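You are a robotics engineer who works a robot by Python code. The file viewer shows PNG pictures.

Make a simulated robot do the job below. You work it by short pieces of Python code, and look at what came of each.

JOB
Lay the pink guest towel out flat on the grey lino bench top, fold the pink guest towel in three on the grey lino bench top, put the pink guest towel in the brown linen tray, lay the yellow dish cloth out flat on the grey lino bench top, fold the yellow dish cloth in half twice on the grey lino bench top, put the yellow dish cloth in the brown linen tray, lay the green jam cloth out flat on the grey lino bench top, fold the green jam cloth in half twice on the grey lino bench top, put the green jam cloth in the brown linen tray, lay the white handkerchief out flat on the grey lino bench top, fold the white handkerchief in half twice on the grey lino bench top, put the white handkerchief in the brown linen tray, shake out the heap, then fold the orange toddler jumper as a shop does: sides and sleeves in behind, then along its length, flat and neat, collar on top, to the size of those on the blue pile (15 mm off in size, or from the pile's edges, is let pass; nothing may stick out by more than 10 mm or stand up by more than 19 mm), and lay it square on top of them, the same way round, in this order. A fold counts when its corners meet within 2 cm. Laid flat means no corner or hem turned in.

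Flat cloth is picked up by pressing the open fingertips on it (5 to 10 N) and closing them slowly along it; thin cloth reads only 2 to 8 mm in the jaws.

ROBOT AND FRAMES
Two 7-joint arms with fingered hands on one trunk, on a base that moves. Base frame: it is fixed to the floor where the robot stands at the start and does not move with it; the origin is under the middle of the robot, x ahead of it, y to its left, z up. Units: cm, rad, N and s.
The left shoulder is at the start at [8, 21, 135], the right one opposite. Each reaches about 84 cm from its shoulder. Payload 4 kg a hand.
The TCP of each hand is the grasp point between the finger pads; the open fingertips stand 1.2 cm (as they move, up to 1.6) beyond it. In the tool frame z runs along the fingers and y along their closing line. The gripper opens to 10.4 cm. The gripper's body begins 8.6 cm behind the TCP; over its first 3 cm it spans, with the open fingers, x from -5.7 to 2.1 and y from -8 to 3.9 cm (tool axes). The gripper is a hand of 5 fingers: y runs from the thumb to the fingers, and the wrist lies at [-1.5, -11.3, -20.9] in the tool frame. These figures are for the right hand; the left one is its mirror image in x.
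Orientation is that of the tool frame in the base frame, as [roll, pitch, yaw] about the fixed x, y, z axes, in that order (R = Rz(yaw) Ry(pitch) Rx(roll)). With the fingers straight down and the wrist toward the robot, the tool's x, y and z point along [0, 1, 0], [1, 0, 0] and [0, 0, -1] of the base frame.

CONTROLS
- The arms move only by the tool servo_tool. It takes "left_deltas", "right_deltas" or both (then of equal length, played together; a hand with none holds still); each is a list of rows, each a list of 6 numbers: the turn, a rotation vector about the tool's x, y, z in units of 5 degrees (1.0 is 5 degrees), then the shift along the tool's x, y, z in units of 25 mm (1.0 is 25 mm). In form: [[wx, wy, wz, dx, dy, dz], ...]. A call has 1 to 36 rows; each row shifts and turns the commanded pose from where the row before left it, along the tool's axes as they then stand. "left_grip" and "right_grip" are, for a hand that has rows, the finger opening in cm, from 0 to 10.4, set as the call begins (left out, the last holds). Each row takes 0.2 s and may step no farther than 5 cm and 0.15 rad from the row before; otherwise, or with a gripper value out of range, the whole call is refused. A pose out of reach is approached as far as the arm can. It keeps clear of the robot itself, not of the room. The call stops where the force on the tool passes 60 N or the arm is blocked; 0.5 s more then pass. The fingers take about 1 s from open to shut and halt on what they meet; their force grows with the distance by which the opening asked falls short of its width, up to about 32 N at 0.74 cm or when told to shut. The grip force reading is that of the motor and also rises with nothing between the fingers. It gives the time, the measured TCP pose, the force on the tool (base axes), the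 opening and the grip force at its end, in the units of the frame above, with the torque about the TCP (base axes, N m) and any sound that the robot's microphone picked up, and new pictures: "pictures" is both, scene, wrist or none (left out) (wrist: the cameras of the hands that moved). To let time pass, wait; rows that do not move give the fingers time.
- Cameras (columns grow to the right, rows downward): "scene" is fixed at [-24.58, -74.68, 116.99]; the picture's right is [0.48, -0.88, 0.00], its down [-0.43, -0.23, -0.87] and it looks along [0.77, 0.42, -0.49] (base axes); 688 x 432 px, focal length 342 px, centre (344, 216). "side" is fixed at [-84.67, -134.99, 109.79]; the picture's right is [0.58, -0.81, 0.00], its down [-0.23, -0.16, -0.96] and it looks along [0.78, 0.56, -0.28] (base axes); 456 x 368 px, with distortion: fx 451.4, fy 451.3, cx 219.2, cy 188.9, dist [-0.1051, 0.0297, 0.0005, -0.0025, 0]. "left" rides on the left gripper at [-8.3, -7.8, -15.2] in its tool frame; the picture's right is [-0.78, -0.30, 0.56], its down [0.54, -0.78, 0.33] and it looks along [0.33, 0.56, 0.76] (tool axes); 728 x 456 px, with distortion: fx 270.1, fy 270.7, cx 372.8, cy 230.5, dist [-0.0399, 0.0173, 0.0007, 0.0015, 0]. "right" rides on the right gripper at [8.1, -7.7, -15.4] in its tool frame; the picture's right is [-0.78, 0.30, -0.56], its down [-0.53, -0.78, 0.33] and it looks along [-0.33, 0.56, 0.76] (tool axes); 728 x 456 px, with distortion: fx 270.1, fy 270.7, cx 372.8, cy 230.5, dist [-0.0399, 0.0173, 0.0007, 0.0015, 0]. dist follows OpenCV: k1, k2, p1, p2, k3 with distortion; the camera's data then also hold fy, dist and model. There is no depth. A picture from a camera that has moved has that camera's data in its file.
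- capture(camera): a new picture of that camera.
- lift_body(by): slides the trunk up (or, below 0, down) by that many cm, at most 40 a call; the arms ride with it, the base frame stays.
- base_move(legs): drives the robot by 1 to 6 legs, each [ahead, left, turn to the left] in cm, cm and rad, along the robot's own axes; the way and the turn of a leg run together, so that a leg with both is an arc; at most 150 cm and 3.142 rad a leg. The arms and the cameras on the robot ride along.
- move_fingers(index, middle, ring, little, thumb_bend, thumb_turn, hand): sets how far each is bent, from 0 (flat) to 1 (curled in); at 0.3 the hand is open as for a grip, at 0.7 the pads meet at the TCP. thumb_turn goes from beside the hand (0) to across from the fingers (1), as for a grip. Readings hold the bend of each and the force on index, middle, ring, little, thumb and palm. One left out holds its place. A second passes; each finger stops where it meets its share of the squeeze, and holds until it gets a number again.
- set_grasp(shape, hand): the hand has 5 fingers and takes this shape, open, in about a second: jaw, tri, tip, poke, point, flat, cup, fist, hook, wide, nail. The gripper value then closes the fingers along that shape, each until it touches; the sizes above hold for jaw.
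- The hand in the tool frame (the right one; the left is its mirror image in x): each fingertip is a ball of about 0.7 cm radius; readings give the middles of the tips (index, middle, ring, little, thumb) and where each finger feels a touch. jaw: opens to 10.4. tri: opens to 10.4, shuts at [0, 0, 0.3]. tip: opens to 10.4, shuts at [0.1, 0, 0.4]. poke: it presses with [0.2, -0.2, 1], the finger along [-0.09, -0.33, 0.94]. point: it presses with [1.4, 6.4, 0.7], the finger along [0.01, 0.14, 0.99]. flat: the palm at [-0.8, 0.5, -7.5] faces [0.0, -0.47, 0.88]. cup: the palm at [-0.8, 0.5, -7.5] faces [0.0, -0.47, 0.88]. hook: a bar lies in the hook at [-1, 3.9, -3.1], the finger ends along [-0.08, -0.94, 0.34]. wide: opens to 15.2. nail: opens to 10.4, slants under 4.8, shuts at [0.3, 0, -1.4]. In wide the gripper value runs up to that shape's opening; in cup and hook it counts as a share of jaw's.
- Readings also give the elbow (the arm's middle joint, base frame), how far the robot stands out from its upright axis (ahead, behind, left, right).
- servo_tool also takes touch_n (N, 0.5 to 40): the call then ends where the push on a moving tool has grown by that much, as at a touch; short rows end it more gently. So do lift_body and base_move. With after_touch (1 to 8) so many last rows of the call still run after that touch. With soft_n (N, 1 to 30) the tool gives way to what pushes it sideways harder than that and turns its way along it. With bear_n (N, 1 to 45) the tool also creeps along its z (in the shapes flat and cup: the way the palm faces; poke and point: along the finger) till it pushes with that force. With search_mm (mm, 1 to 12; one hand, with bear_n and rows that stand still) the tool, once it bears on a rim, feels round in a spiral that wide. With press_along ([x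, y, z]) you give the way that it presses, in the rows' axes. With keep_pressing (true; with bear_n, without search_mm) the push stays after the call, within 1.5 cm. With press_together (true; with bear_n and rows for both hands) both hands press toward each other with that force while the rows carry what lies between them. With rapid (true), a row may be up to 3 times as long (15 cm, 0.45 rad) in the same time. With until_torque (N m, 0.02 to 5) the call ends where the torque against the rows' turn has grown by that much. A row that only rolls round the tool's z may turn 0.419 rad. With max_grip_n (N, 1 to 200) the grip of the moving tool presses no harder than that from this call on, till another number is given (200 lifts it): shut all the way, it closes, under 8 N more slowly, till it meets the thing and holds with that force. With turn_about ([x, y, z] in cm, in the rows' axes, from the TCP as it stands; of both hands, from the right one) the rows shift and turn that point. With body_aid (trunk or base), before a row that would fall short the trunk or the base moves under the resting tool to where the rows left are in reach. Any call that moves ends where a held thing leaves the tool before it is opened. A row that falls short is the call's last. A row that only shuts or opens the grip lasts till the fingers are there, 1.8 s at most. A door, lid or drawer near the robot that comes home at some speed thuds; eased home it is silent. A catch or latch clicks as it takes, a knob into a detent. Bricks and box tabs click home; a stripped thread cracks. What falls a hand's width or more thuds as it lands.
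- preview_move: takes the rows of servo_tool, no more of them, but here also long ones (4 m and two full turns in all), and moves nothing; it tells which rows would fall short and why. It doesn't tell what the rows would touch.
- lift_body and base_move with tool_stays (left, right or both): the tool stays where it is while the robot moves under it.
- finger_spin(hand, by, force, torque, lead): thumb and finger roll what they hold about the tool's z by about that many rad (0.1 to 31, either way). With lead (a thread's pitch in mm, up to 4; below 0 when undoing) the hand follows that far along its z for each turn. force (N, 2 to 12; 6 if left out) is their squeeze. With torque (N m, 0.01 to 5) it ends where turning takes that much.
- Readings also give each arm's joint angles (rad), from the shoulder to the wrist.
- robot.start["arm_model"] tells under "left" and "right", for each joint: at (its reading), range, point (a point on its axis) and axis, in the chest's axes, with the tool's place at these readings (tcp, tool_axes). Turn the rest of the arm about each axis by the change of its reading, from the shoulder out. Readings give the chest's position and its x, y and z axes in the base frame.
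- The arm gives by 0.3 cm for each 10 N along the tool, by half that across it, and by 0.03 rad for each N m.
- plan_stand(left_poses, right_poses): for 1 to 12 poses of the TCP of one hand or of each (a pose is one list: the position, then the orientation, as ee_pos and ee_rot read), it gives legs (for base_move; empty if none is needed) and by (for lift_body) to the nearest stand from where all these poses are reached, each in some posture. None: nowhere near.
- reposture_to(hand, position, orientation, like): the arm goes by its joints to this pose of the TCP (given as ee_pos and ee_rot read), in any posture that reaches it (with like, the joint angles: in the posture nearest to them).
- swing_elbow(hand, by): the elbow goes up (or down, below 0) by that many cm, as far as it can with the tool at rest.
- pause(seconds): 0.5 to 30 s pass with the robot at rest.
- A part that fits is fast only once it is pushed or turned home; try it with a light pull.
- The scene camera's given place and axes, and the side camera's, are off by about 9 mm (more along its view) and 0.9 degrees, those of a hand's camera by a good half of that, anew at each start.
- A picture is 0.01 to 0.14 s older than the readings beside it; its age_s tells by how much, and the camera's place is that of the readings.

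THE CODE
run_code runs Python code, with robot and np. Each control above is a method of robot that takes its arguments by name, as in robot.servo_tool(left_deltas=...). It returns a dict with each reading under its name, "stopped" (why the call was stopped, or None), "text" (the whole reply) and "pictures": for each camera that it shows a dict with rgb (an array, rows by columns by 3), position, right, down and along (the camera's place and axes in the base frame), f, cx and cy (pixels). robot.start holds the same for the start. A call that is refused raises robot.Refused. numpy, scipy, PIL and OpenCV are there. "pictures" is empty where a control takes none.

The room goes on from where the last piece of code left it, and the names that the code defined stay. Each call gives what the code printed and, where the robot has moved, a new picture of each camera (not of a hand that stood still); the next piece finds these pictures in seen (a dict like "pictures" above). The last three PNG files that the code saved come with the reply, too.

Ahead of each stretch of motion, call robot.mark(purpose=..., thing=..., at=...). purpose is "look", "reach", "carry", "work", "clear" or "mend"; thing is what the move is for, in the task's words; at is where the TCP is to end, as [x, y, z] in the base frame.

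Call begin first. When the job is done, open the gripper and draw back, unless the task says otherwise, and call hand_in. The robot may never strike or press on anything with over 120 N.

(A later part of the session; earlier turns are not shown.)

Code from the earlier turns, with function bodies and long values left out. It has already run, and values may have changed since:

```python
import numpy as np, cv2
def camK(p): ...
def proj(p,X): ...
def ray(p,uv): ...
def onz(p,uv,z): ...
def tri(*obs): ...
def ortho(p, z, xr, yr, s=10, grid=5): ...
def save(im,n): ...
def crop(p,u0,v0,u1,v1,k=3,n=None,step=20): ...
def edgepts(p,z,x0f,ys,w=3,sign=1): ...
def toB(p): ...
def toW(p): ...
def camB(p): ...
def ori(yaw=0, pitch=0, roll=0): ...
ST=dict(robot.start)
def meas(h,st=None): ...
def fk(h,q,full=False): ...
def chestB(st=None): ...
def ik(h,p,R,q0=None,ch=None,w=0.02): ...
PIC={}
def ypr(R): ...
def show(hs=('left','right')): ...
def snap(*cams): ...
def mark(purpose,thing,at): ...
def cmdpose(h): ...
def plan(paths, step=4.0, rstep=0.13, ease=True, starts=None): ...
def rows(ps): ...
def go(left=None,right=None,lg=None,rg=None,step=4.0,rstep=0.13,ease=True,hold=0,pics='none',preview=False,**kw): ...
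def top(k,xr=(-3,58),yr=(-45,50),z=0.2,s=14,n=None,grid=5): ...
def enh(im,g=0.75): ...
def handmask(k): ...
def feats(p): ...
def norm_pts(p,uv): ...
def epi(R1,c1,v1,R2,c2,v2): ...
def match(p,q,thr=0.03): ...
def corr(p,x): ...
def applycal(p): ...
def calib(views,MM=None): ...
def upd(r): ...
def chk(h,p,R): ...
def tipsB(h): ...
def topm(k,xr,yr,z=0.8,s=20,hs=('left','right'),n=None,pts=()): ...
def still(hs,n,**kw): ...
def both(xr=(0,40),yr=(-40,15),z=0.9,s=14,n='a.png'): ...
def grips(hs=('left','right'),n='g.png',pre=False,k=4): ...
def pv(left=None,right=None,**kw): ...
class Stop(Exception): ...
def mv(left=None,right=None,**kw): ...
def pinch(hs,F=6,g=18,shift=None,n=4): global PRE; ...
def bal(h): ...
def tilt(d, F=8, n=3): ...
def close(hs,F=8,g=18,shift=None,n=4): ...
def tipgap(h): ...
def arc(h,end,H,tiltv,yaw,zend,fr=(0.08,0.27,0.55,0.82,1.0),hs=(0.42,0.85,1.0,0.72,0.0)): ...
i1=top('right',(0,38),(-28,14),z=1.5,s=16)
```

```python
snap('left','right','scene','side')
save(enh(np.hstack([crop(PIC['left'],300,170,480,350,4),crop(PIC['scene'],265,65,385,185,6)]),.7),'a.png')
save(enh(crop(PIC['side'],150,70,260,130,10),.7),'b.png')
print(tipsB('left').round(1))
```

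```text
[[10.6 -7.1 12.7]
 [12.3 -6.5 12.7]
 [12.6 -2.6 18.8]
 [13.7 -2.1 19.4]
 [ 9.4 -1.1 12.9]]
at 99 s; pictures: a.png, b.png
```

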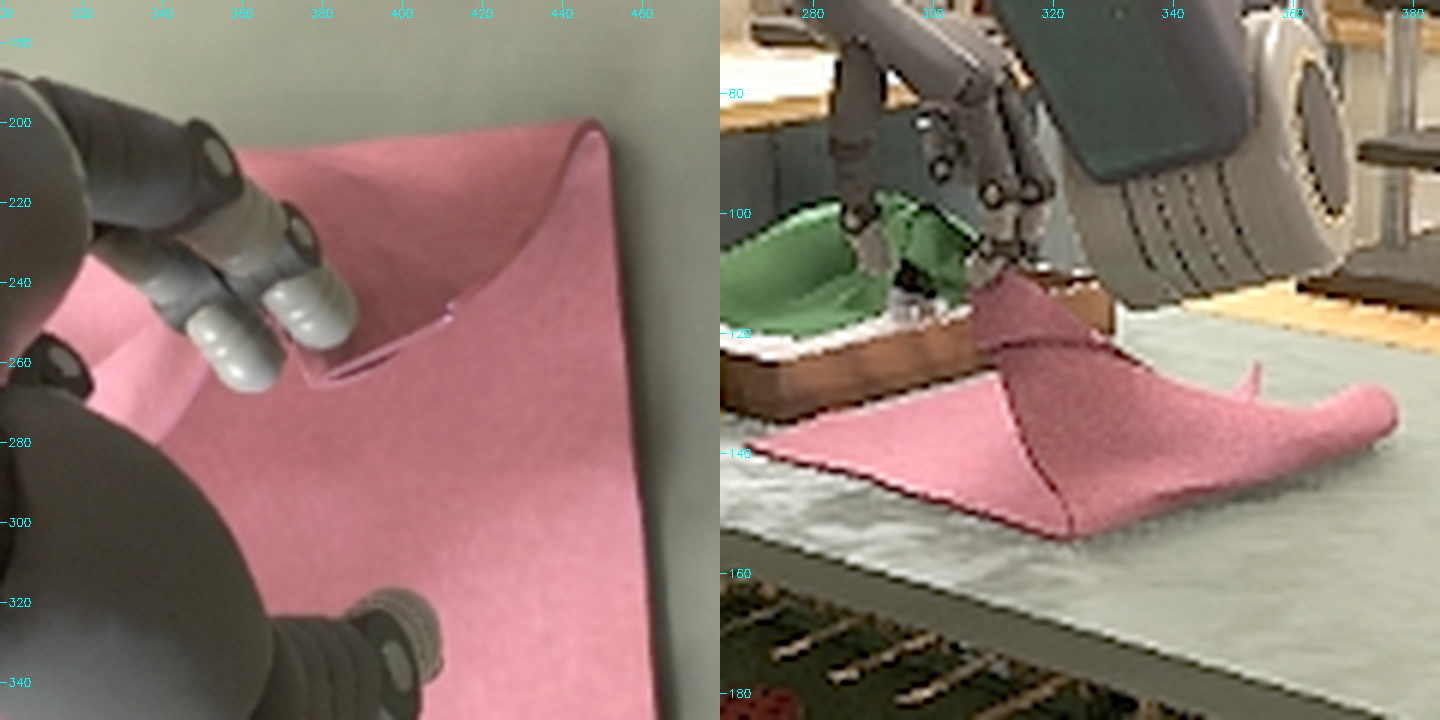

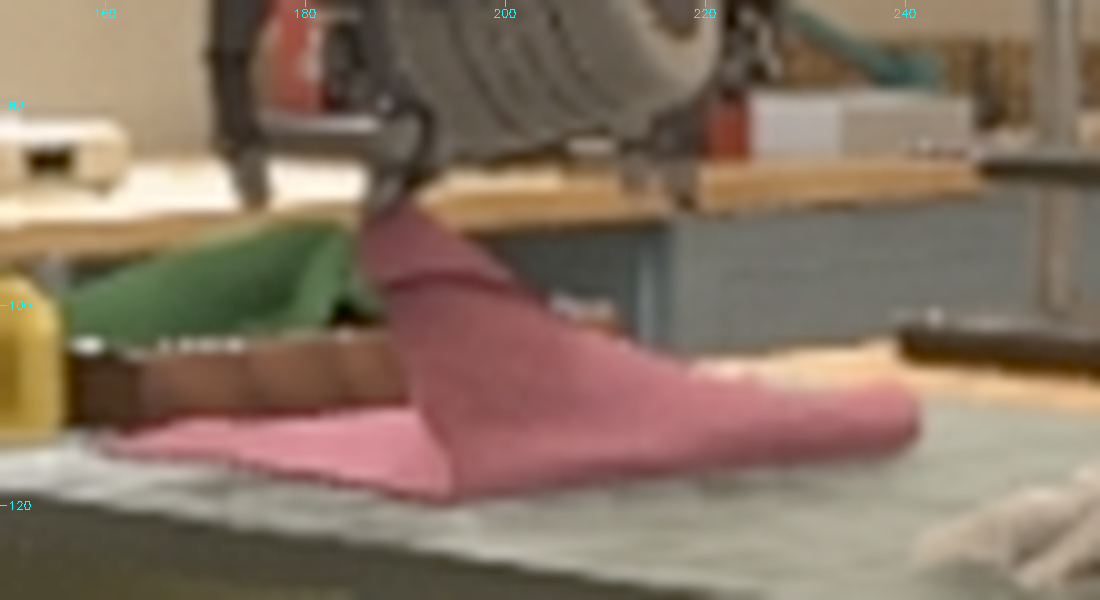

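```python
print('near crease',onz(PIC['left'],(450,201),1.3),'hem',onz(PIC['left'],(473,450),0.9),onz(PIC['left'],(281,429),0.9))
mark('mend','pink guest towel',[10,-6,4.3])
mv(left=[([10.0,-9,12.8],ori(-75,3)),([10.1,-11,11],ori(-80,8)),([10.2,-8,7],ori(-82,12)),([10.2,-5.8,4.3],ori(-82,12))],step=1.8); show(['left']); print(tipsB('left').round(1))
snap('left','right','scene'); both((0,38),(-28,14),z=1.5,s=16); save(enh(crop(PIC['scene'],265,85,405,175,7),.7),'b.png')
```

```text
near crease [  7.54440807 -14.93704806   1.3       ] hem [9.04247312 8.3978182  0.9       ] [33.77050062  9.61126097  0.9       ]
left p [10.25 -5.82  4.14] ypr [-81.9  12.   -0.1] F [-0.   0.1 -0.3] gap 4.55 gf 0.1 ff [0.1, 0.1, 0.0, 0.0, 0.1, 0.1] elb [-19.   9.  14.]
[[ 9.8 -8.9  4.3]
 [11.5 -8.6  4.3]
 [12.5 -3.6  9.4]
 [13.6 -3.3 10. ]
 [ 9.9 -2.9  3.2]]
at 102 s; pictures: scene, left, side, a.png, b.png
```

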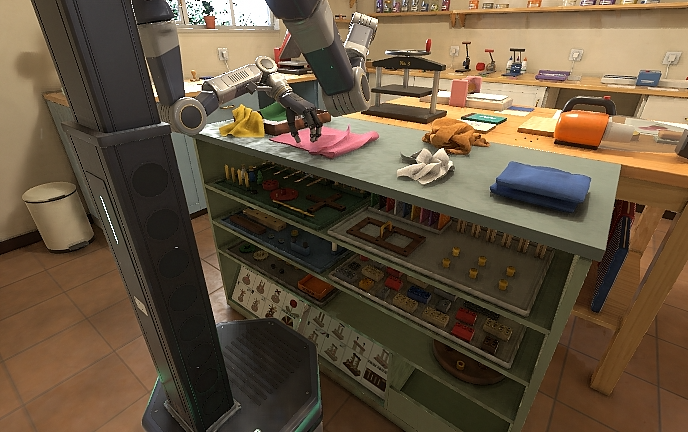

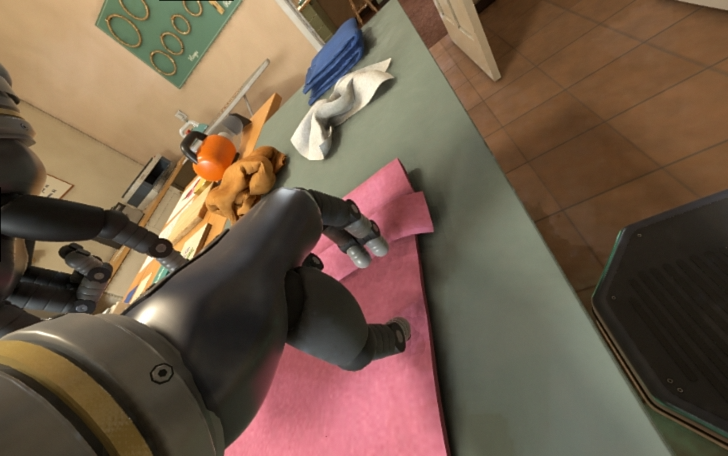

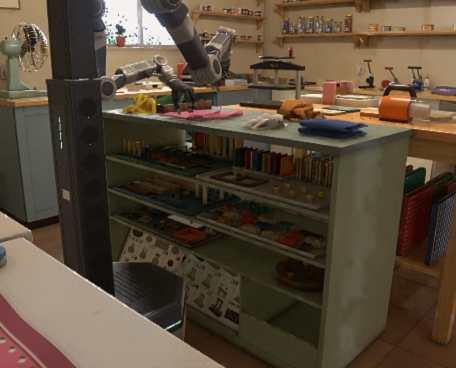

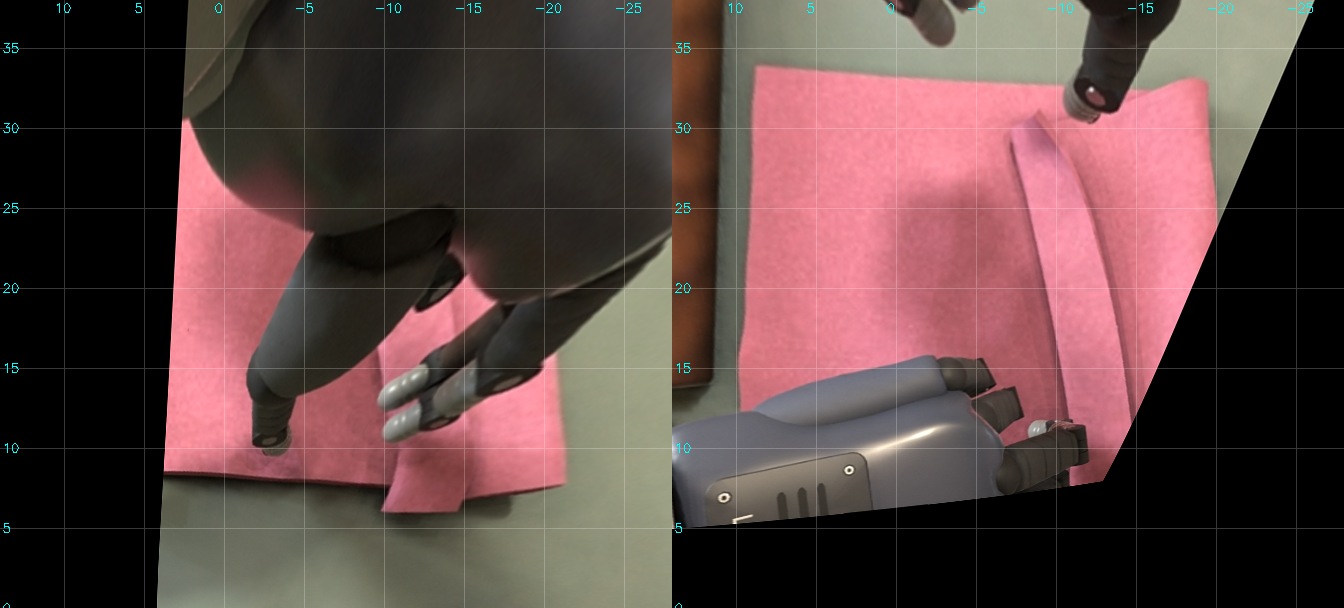

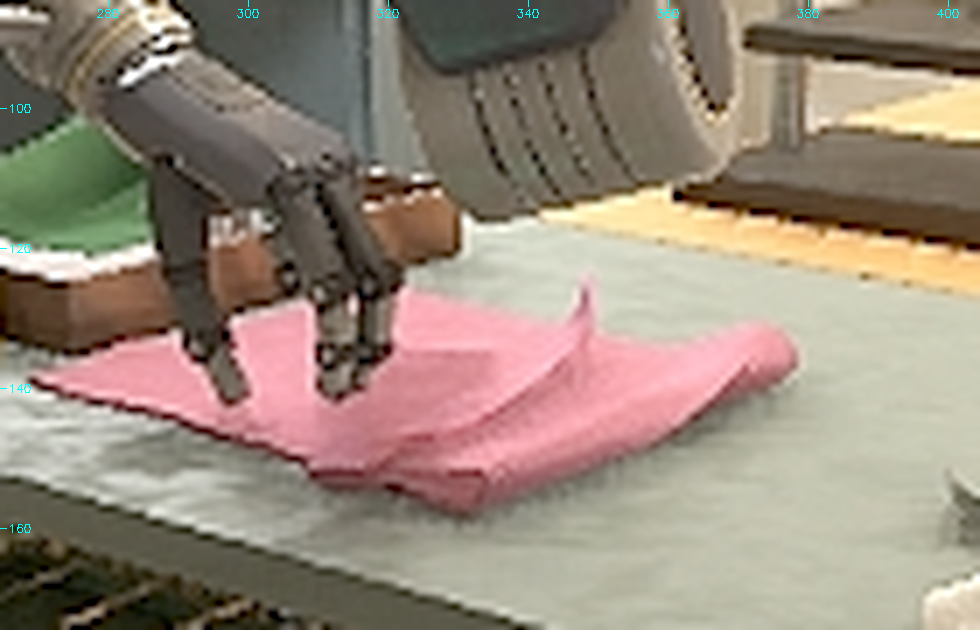

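```python
mark('mend','pink guest towel',[10.3,-3,3.6])
mv(left=[([9.8,-8,6.8],ori(-82,6)),([8.8,-15,6.3],ori(-82,0)),([8.6,-16.6,3.6],ori(-82,0))],lg=0.5,step=2.5); show(['left'])
mv(left=[([10.4,-4,3.55],ori(-82,0)),([10.4,-1.5,6],ori(-80,0)),([10,0,13],ori(-65,0))],step=1.5); show(['left'])
snap('left','right','scene'); both((0,38),(-28,14),z=1.5,s=16); save(enh(crop(PIC['scene'],265,85,405,175,7),.7),'b.png')
```

```text
left p [  8.34 -16.7    3.84] ypr [-82.5   0.4  -0.1] F [-0.3  0.3  0.6] gap 0.54 gf 0.0 ff [0.0, 0.0, 0.0, 0.0, 0.0, 0.0] elb [-17.   7.  14.]
left p [10.16  0.05 12.94] ypr [-64.9  -0.1   0.3] F [-1.  -0.6  0.6] gap 0.54 gf 0.1 ff [0.0, 0.0, 0.0, 0.1, 0.0, 0.0] elb [-16.   8.  14.]
at 108 s; pictures: scene, left, side, a.png, b.png
```

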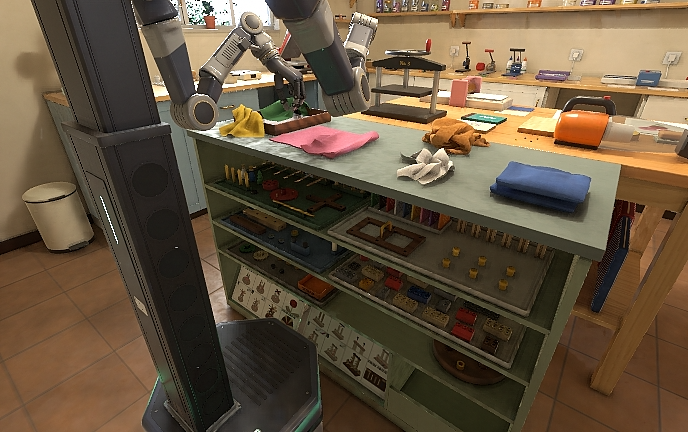

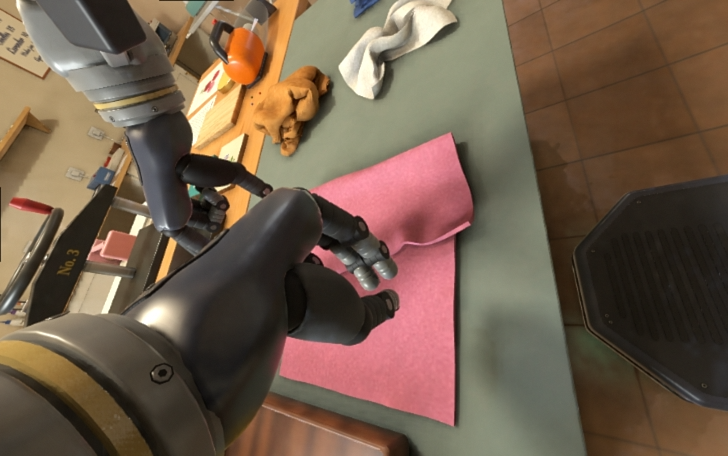

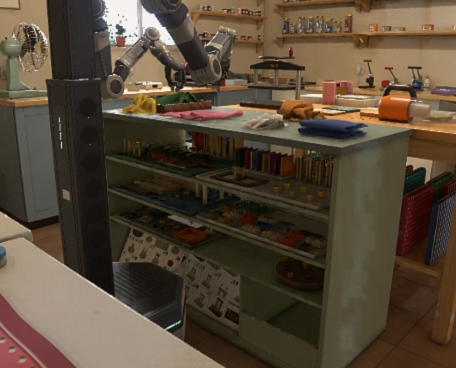

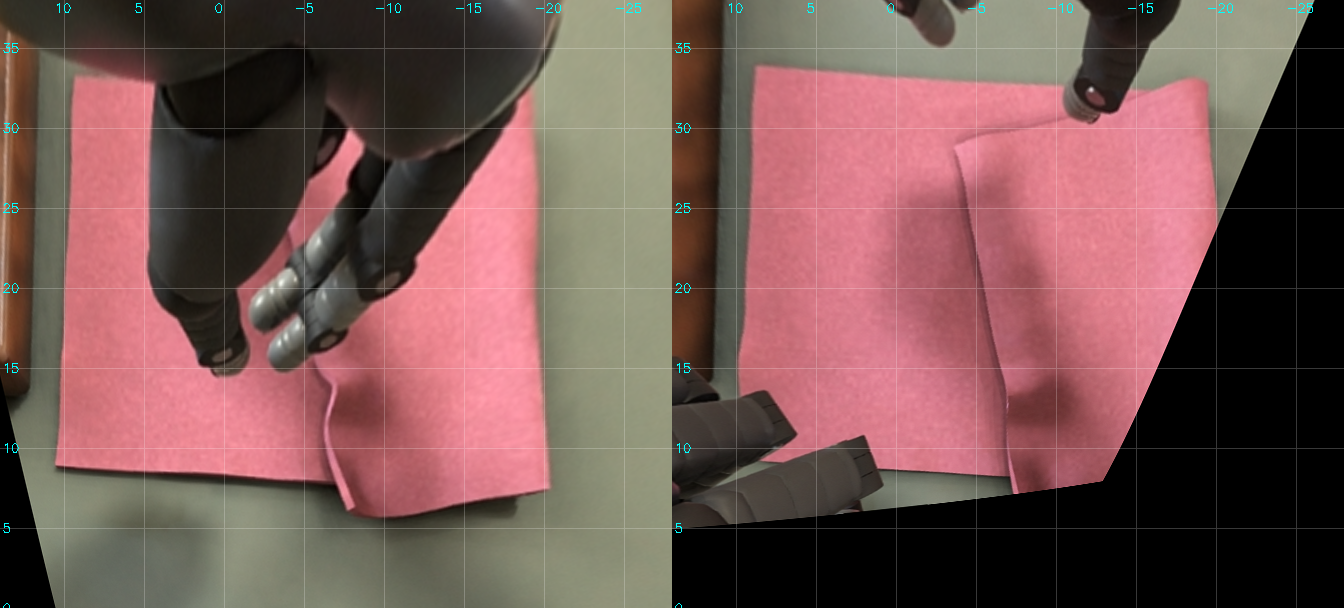

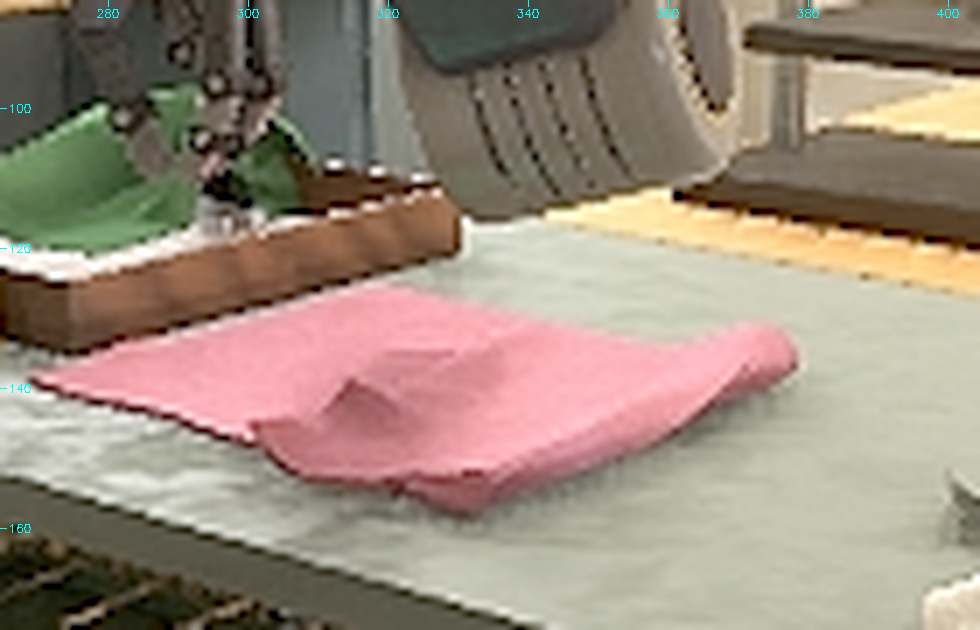

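```python
def press(hs,F=6,tol=0.62,tries=2):
    still(hs,4,bear_n=F)
    for i in range(tries):
        b={h:bal(h) for h in hs}; print('bal',b)
        d={h:float(np.clip(2.2*(b[h][1]+0.1),-2.2,2.2)) for h in hs if abs(b[h][1]+0.1)>tol}
        if not d: break
        tilt(d,F,2)
    else: print('bal',{h:bal(h) for h in hs})
    snap(*hs); global PRE; PRE={h:PIC[h] for h in hs}
    for h in hs: print(h,'pressed',meas(h)[0].round(2),ypr(meas(h)[1]).round(1))
mark('mend','pink guest towel',[9.1,-9.8,3])
mv(left=[([9.2,-8,7],ori(-78,0.7)),([9.1,-9.8,3.1],ori(-80,0.7))],right=[([27,-7.4,7],ori(74,0.7)),([27,-7.3,3.1],ori(78,0.7))],lg=3.0,rg=3.0,step=2.5)
press(['left','right'],F=4)
close(['left','right'],F=4,g=11,shift=(0.15,-1.0)); grips(pre=True,k=2)
```

```text
bal {'left': (3.8, 0.27, 0.25), 'right': (2.6, 0.4, -0.13)}
left pressed [ 9.2  -9.99  2.89] [-79.7   0.7  -0.2]
right pressed [26.92 -7.41  2.85] [77.6  1.  -0.3]
left mid ([1.95, 2.13], (3.1, -0.67, 0.39)) dt 1.4 now [  9.42 -10.91   2.91] tipgap [1.52, 1.78] gap 0.0 F [0.9, 0.1, 3.4]
right mid ([1.73, 1.66], (5.1, -0.24, 0.76)) dt 1.4 now [26.94 -8.44  2.85] tipgap [0.19, 0.32] gap 0.0 F [0.6, -0.8, 2.8]
at 113 s; pictures: scene, right, left, side, g.png
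```

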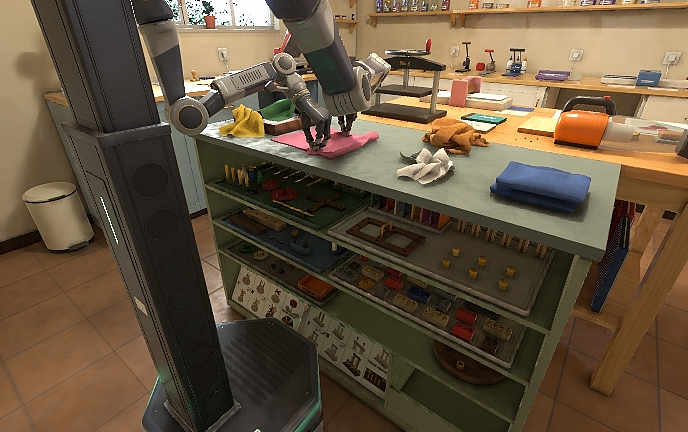

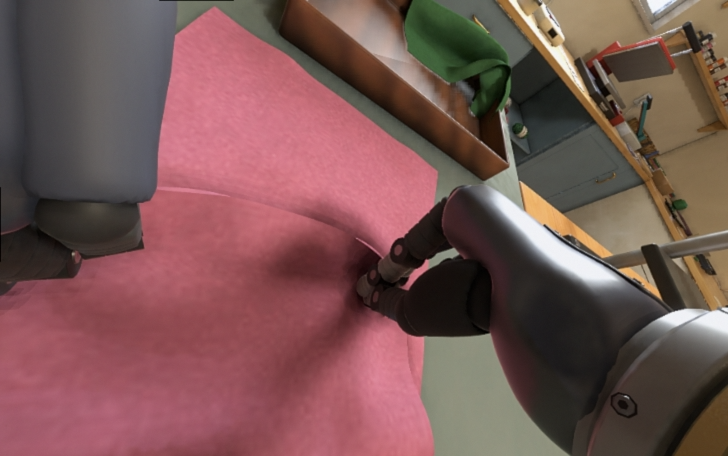

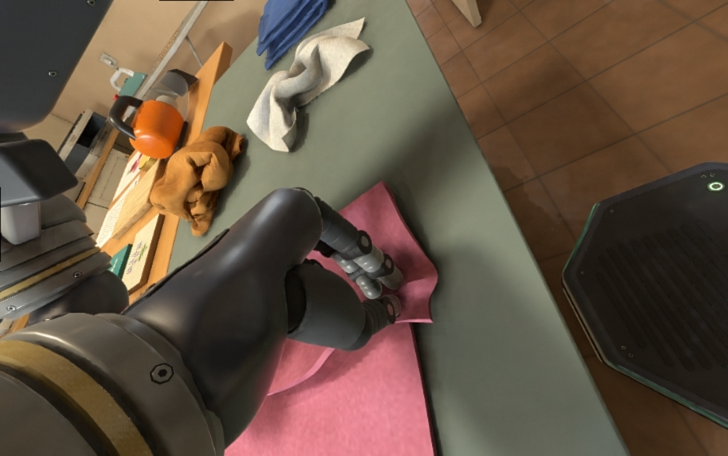

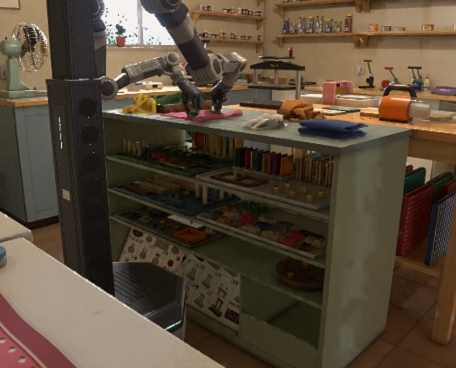

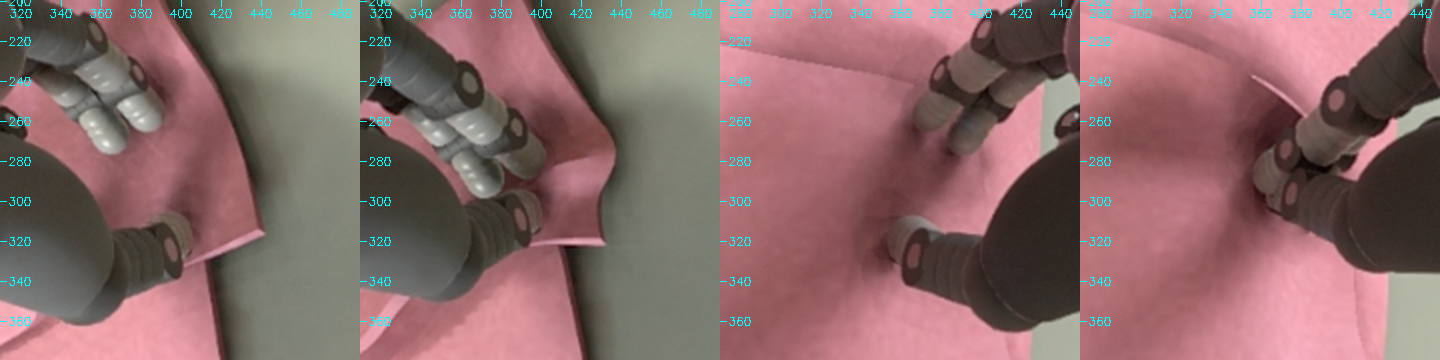

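```python
go(right=[([26.9,-8.4,4.4],ori(78,0.7)),([26.9,-8.5,4.5],ori(78,0.7))],rg=4.3,step=0.8,hold=1)
snap('right'); topm('right',(18,38),(-24,2),z=1.3,s=30,n='a.png');
```

```text
at 115 s; pictures: scene, right, side, a.png
```

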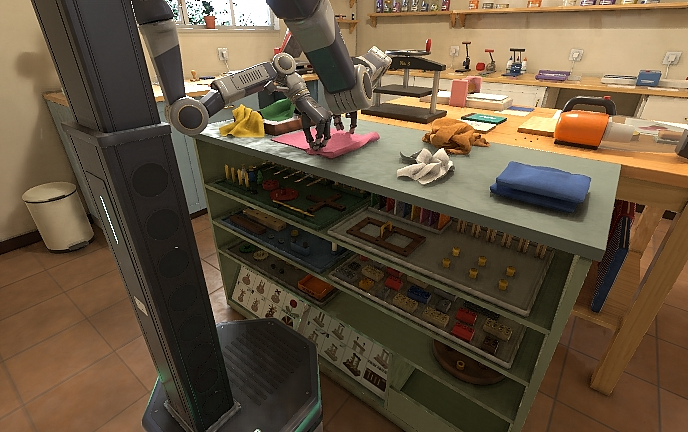

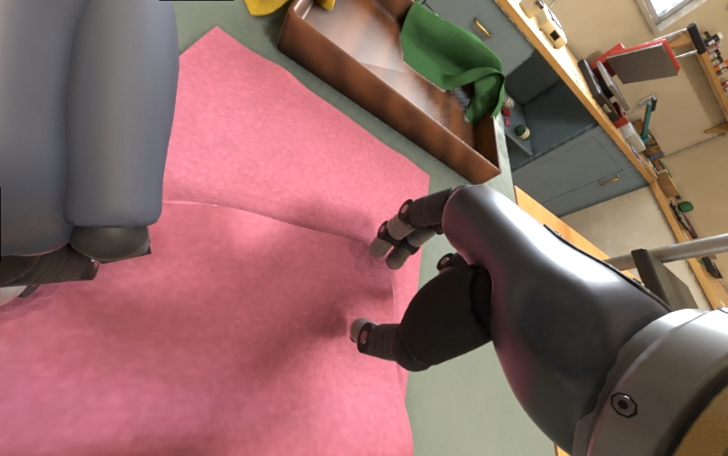

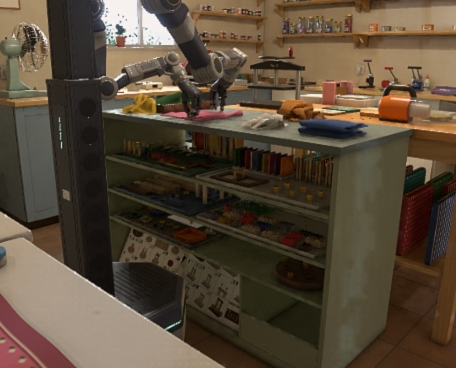

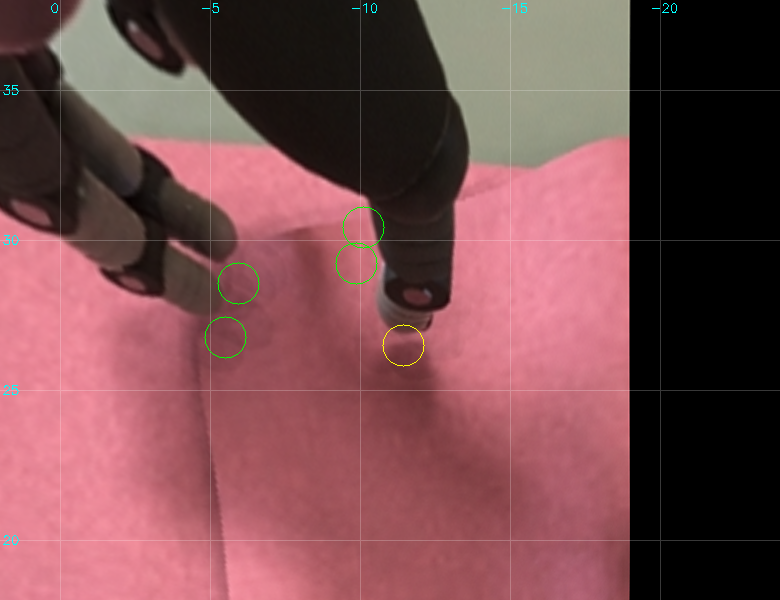

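```python
go(right=[([27.4,-8.4,3.0],ori(80,0.8))],step=1)
press(['right'],F=6)
close(['right'],F=6,g=12,n=6); grips(['right'],pre=True)
```

```text
bal {'right': (4.6, -0.41, 0.38)}
right pressed [27.26 -8.42  2.83] [80.1  0.8  0. ]
right mid ([2.46, 2.65], (6.3, -0.53, 0.05)) dt 1.7 now [27.34 -8.44  2.8 ] tipgap [1.76, 1.8] gap 0.0 F [-1.1, 0.2, 6.4]
at 120 s; pictures: scene, right, side, g.png
```

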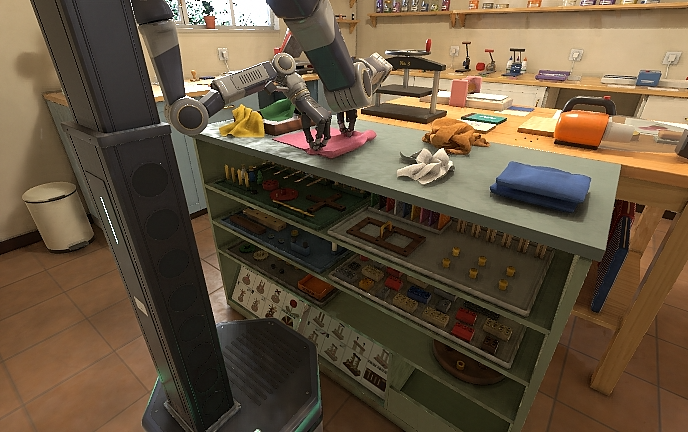

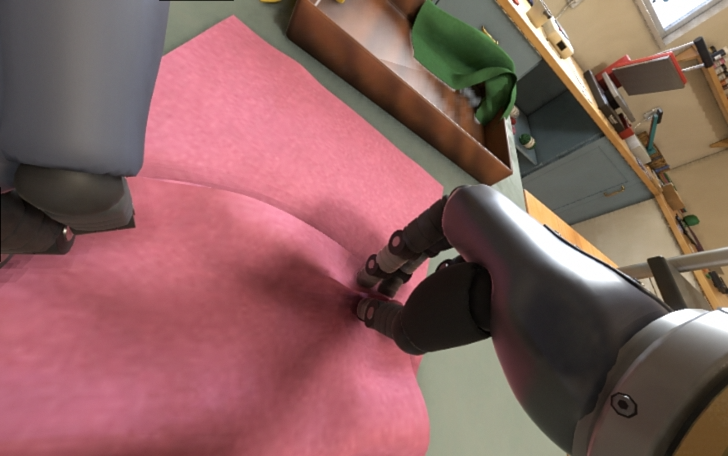

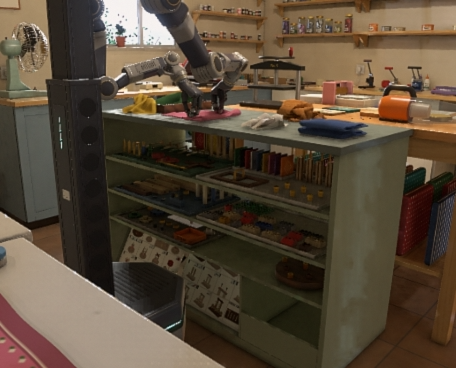

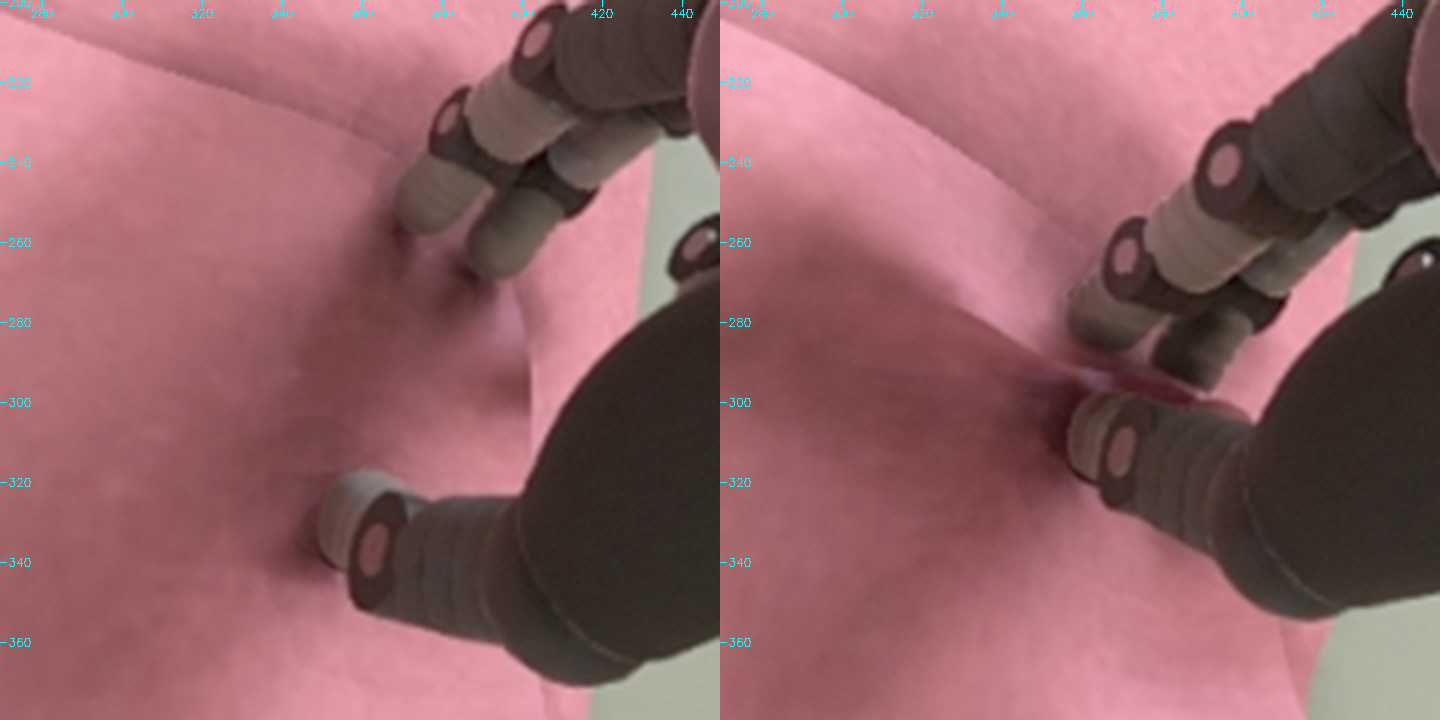

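```python
mark('mend','pink guest towel',[11.5,-9.3,3.1])
mv(left=[([9.6,-11.2,5],ori(-80)),([11,-13,8],ori(-85)),([11.5,-11,6],ori(-88)),([11.5,-9.3,3.3],ori(-88))],
   right=[([27.6,-9,5],ori(78)),([29.6,-14.5,8],ori(72)),([30.1,-13,6],ori(70)),([30.2,-11.8,3.3],ori(70))],step=1.6); show()
print(tipgap('left'),tipgap('right'))
snap('left','right','scene'); both((0,38),(-28,14),z=1.3,s=16); save(enh(crop(PIC['scene'],265,85,405,175,7),.7),'b.png')
```

```text
left p [11.47 -9.25  3.18] ypr [-87.9  -0.    0.2] F [ 2.2 -1.4  0.2] gap 0.0 gf 11.1 ff [0.0, 0.1, 0.1, 0.0, 0.0, 0.1] elb [-15.   8.  15.]
right p [ 30.18 -11.85   3.31] ypr [70.3 -0.1  0.2] F [-1.2 -0.2  4.4] gap 0.0 gf 12.2 ff [0.1, 0.1, 0.0, 0.1, 0.0, 0.0] elb [ -1. -31.  23.]
[1.47, 1.73] [1.64, 1.79]
at 123 s; pictures: scene, right, left, side, a.png, b.png
```

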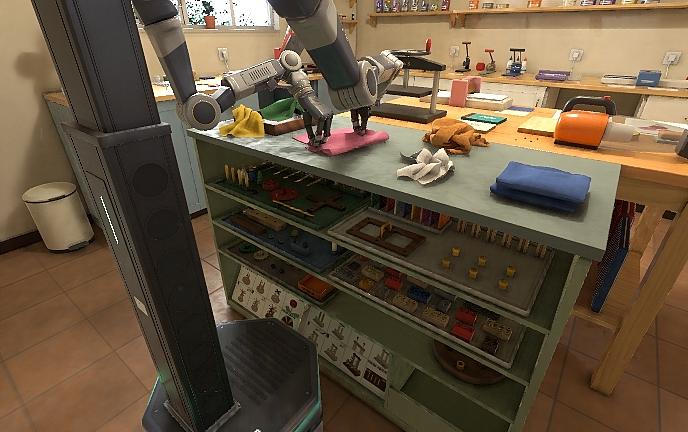

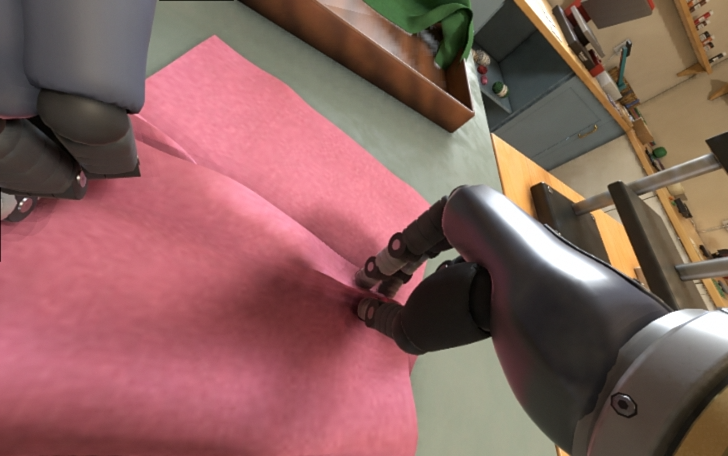

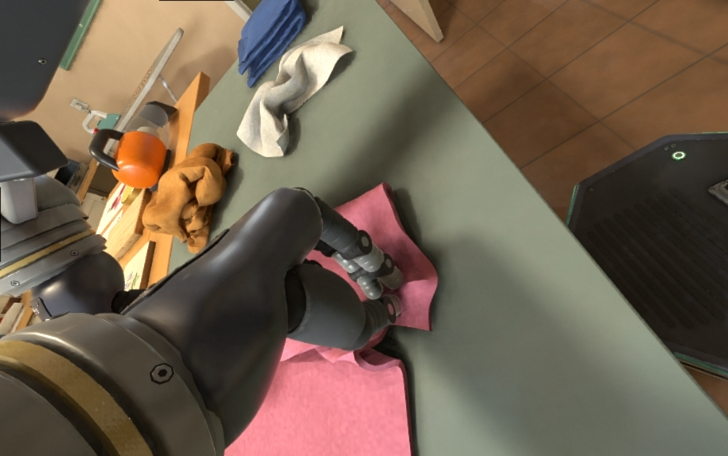

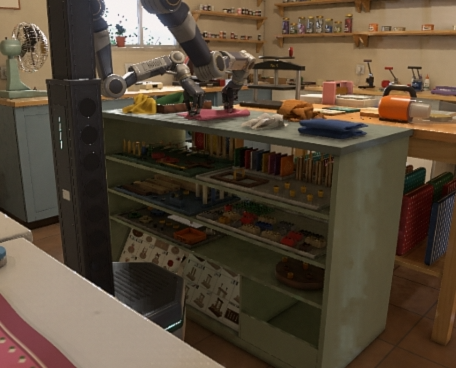

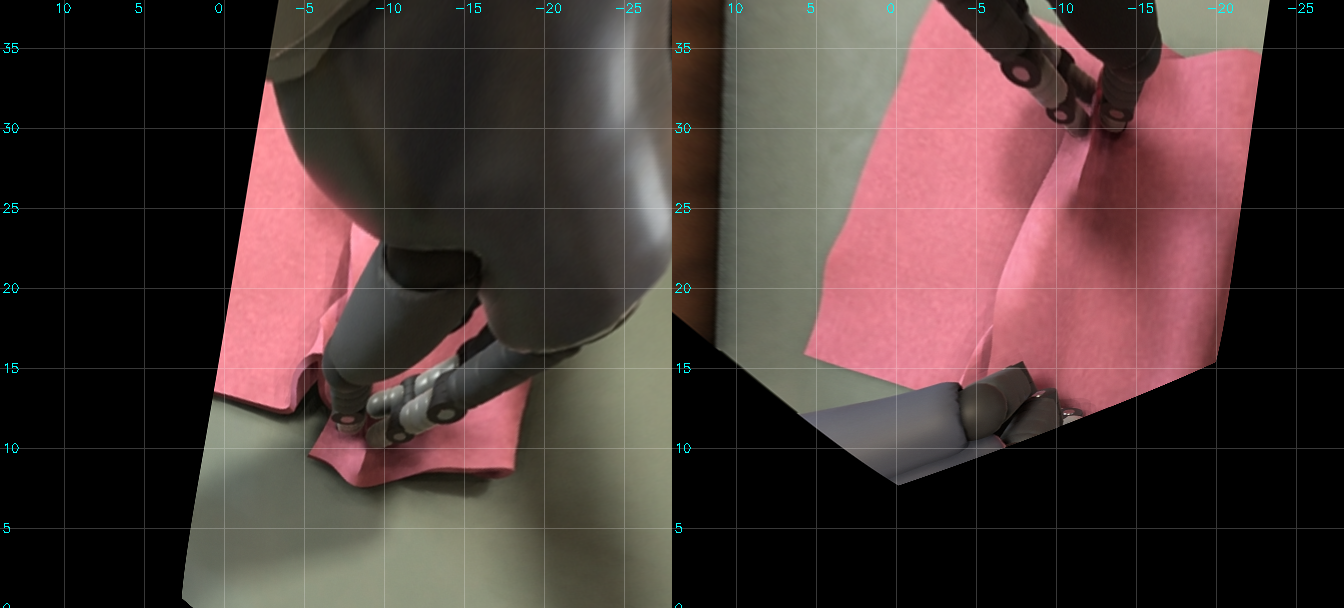

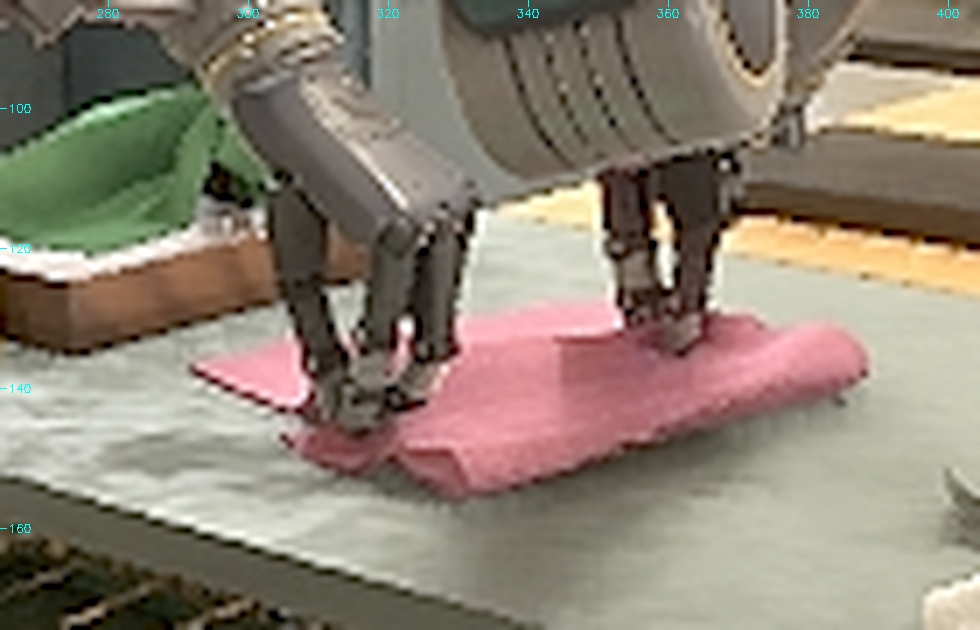

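```python
mark('mend','pink guest towel',[18,2,13])
mv(left=[([11.5,-9.3,3.5],None)],right=[([30.2,-11.8,3.6],None)],lg=4.2,rg=4.2,hold=3)
mv(left=[([11.5,-9.3,6.5],ori(-86)),([14,1,12],ori(-75))],right=[([30.2,-11.8,6.5],ori(70)),([33,-7,12],ori(60))],step=2.5); show()
snap('left','right','scene'); both((0,45),(-28,14),z=1.0,s=16)
```

```text
left p [13.85  1.   11.8 ] ypr [-75.2   0.3   0. ] F [ 0.1 -0.8 -0.2] gap 4.3 gf 0.2 ff [0.1, 0.1, 0.0, 0.1, 0.0, 0.1] elb [-12.   9.  15.]
right p [32.98 -7.05 12.01] ypr [60.1 -0.  -0.1] F [0.  0.  0.8] gap 4.28 gf 0.1 ff [0.0, 0.2, 0.0, 0.0, 0.1, 0.0] elb [  2. -29.  26.]
at 126 s; pictures: scene, right, left, side, a.png
```

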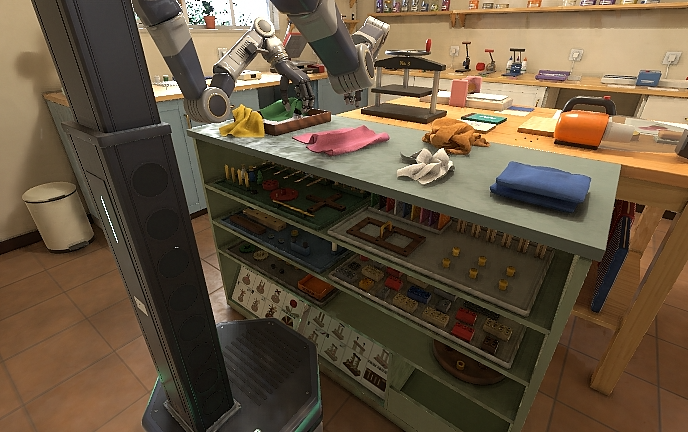

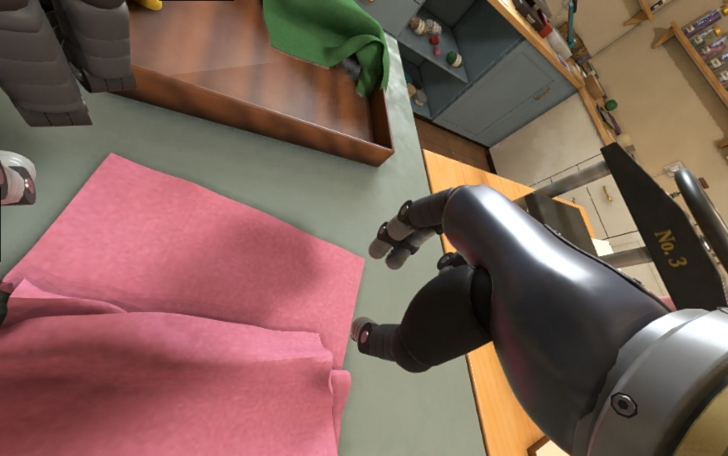

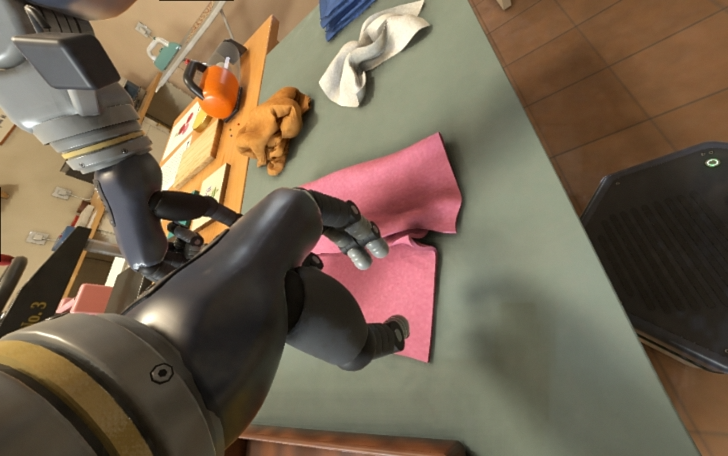

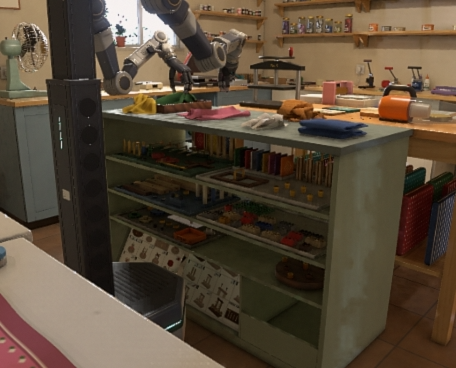

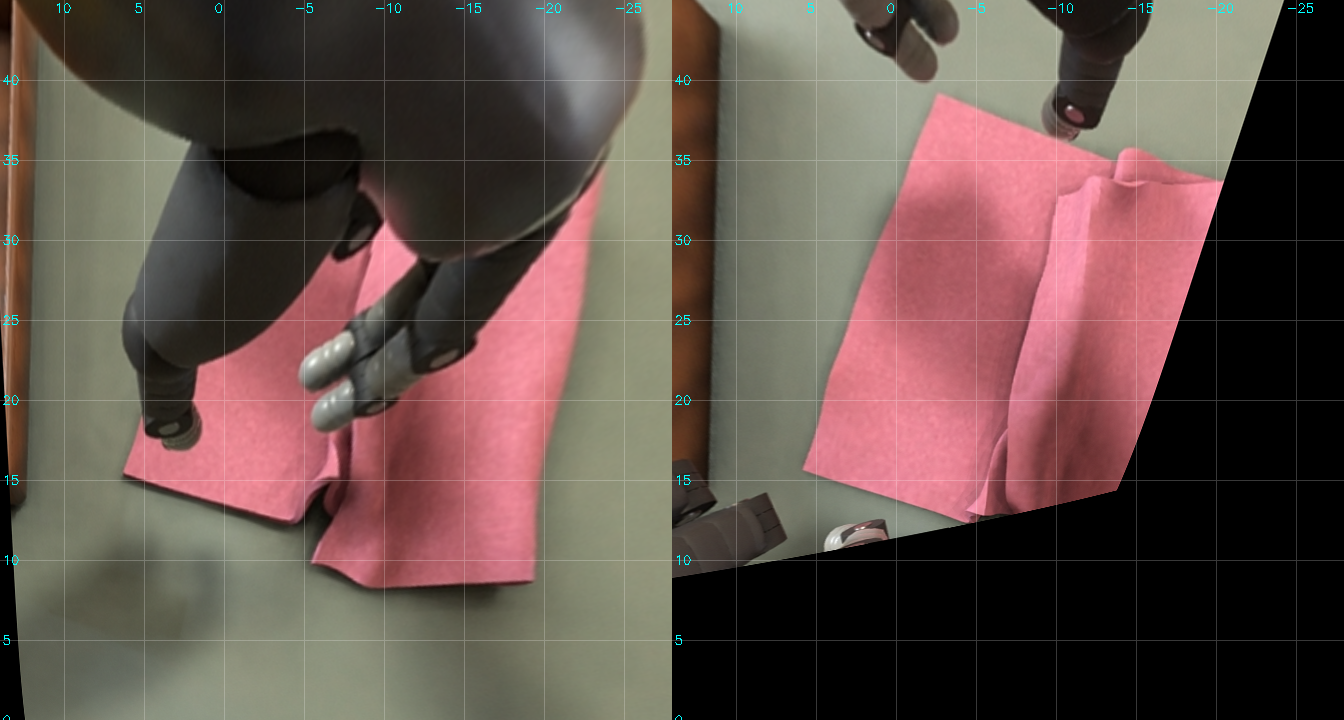

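```python
mark('mend','pink guest towel',[16.4,1.7,2.6])
mv(left=[([16.3,1.7,6.5],ori(-98,0.8)),([16.4,1.7,2.7],ori(-102,0.8))],right=[([35.4,-5.4,6.5],ori(60,0.8)),([35.5,-5.3,2.7],ori(60,0.8))],lg=4,rg=4,step=2.5)
press(['left','right'],F=6)
close(['left','right'],F=6,g=12,n=6); grips(pre=True,k=2)
print(chestB()[0])
for z in (25,40):
    ch=(chestB()[0]+[0,0,z-25],np.eye(3))
    for h,p,R in(('left',[8,5,z],ori(-82)),('right',[28.3,5,z],ori(75)),('right',[28.3,5,z],ori(70,15)),('left',[8,5,z],ori(-82,15))):
        q,e,pts=ik(h,p,R,ch=ch); print(h,z,round(e,1),q.round(2),pts[3].round(0))
```

```text
bal {'left': (6.4, -0.05, 0.45), 'right': (5.5, -0.97, 0.29)}
bal {'left': (6.2, 0.07, -0.69), 'right': (5.3, 0.75, 0.29)}
bal {'left': (6.2, -0.64, 0.2), 'right': (5.3, -0.7, -0.0)}
left pressed [16.46  1.6   2.39] [-1.021e+02  5.000e-01  1.000e-01]
right pressed [35.66 -5.26  2.48] [59.6  0.8 -0.3]
left mid ([1.74, 1.83], (8.6, -0.71, 0.74)) dt 1.7 now [16.45  1.65  2.57] tipgap [1.19, 1.73] gap 0.0 F [0.5, -0.6, 7.4]
right mid ([2.12, 1.99], (5.5, -1.35, -0.0)) dt 1.7 now [35.46 -5.39  2.63] tipgap [1.67, 1.8] gap 0.03 F [-1.2, 0.9, 6.6]
[-29.87929624 -10.66239804  44.1       ]
left 25 0.0 [ 0.73  0.79 -0.66  1.94  1.37 -2.01 -0.63] [-8. 25. 22.]
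right 25 0.0 [-0.36  1.27 -0.35  0.7   0.76 -1.43 -0.66] [  5. -22.  33.]
right 25 0.0 [-0.29  1.05 -0.28  1.01  0.81 -1.28 -0.62] [  2. -25.  27.]
left 25 0.0 [ 0.72  0.6  -0.44  1.92  1.43 -2.01 -0.79] [-11.  21.  18.]
left 40 0.0 [ 0.73  0.79 -0.66  1.94  1.37 -2.01 -0.63] [-8. 25. 37.]
right 40 0.0 [-0.36  1.27 -0.35  0.7   0.76 -1.43 -0.66] [  5. -22.  48.]
right 40 0.0 [-0.29  1.05 -0.28  1.01  0.81 -1.28 -0.62] [  2. -25.  42.]
left 40 0.0 [ 0.72  0.6  -0.44  1.92  1.43 -2.01 -0.79] [-11.  21.  33.]
at 135 s; pictures: scene, right, left, side, g.png
```

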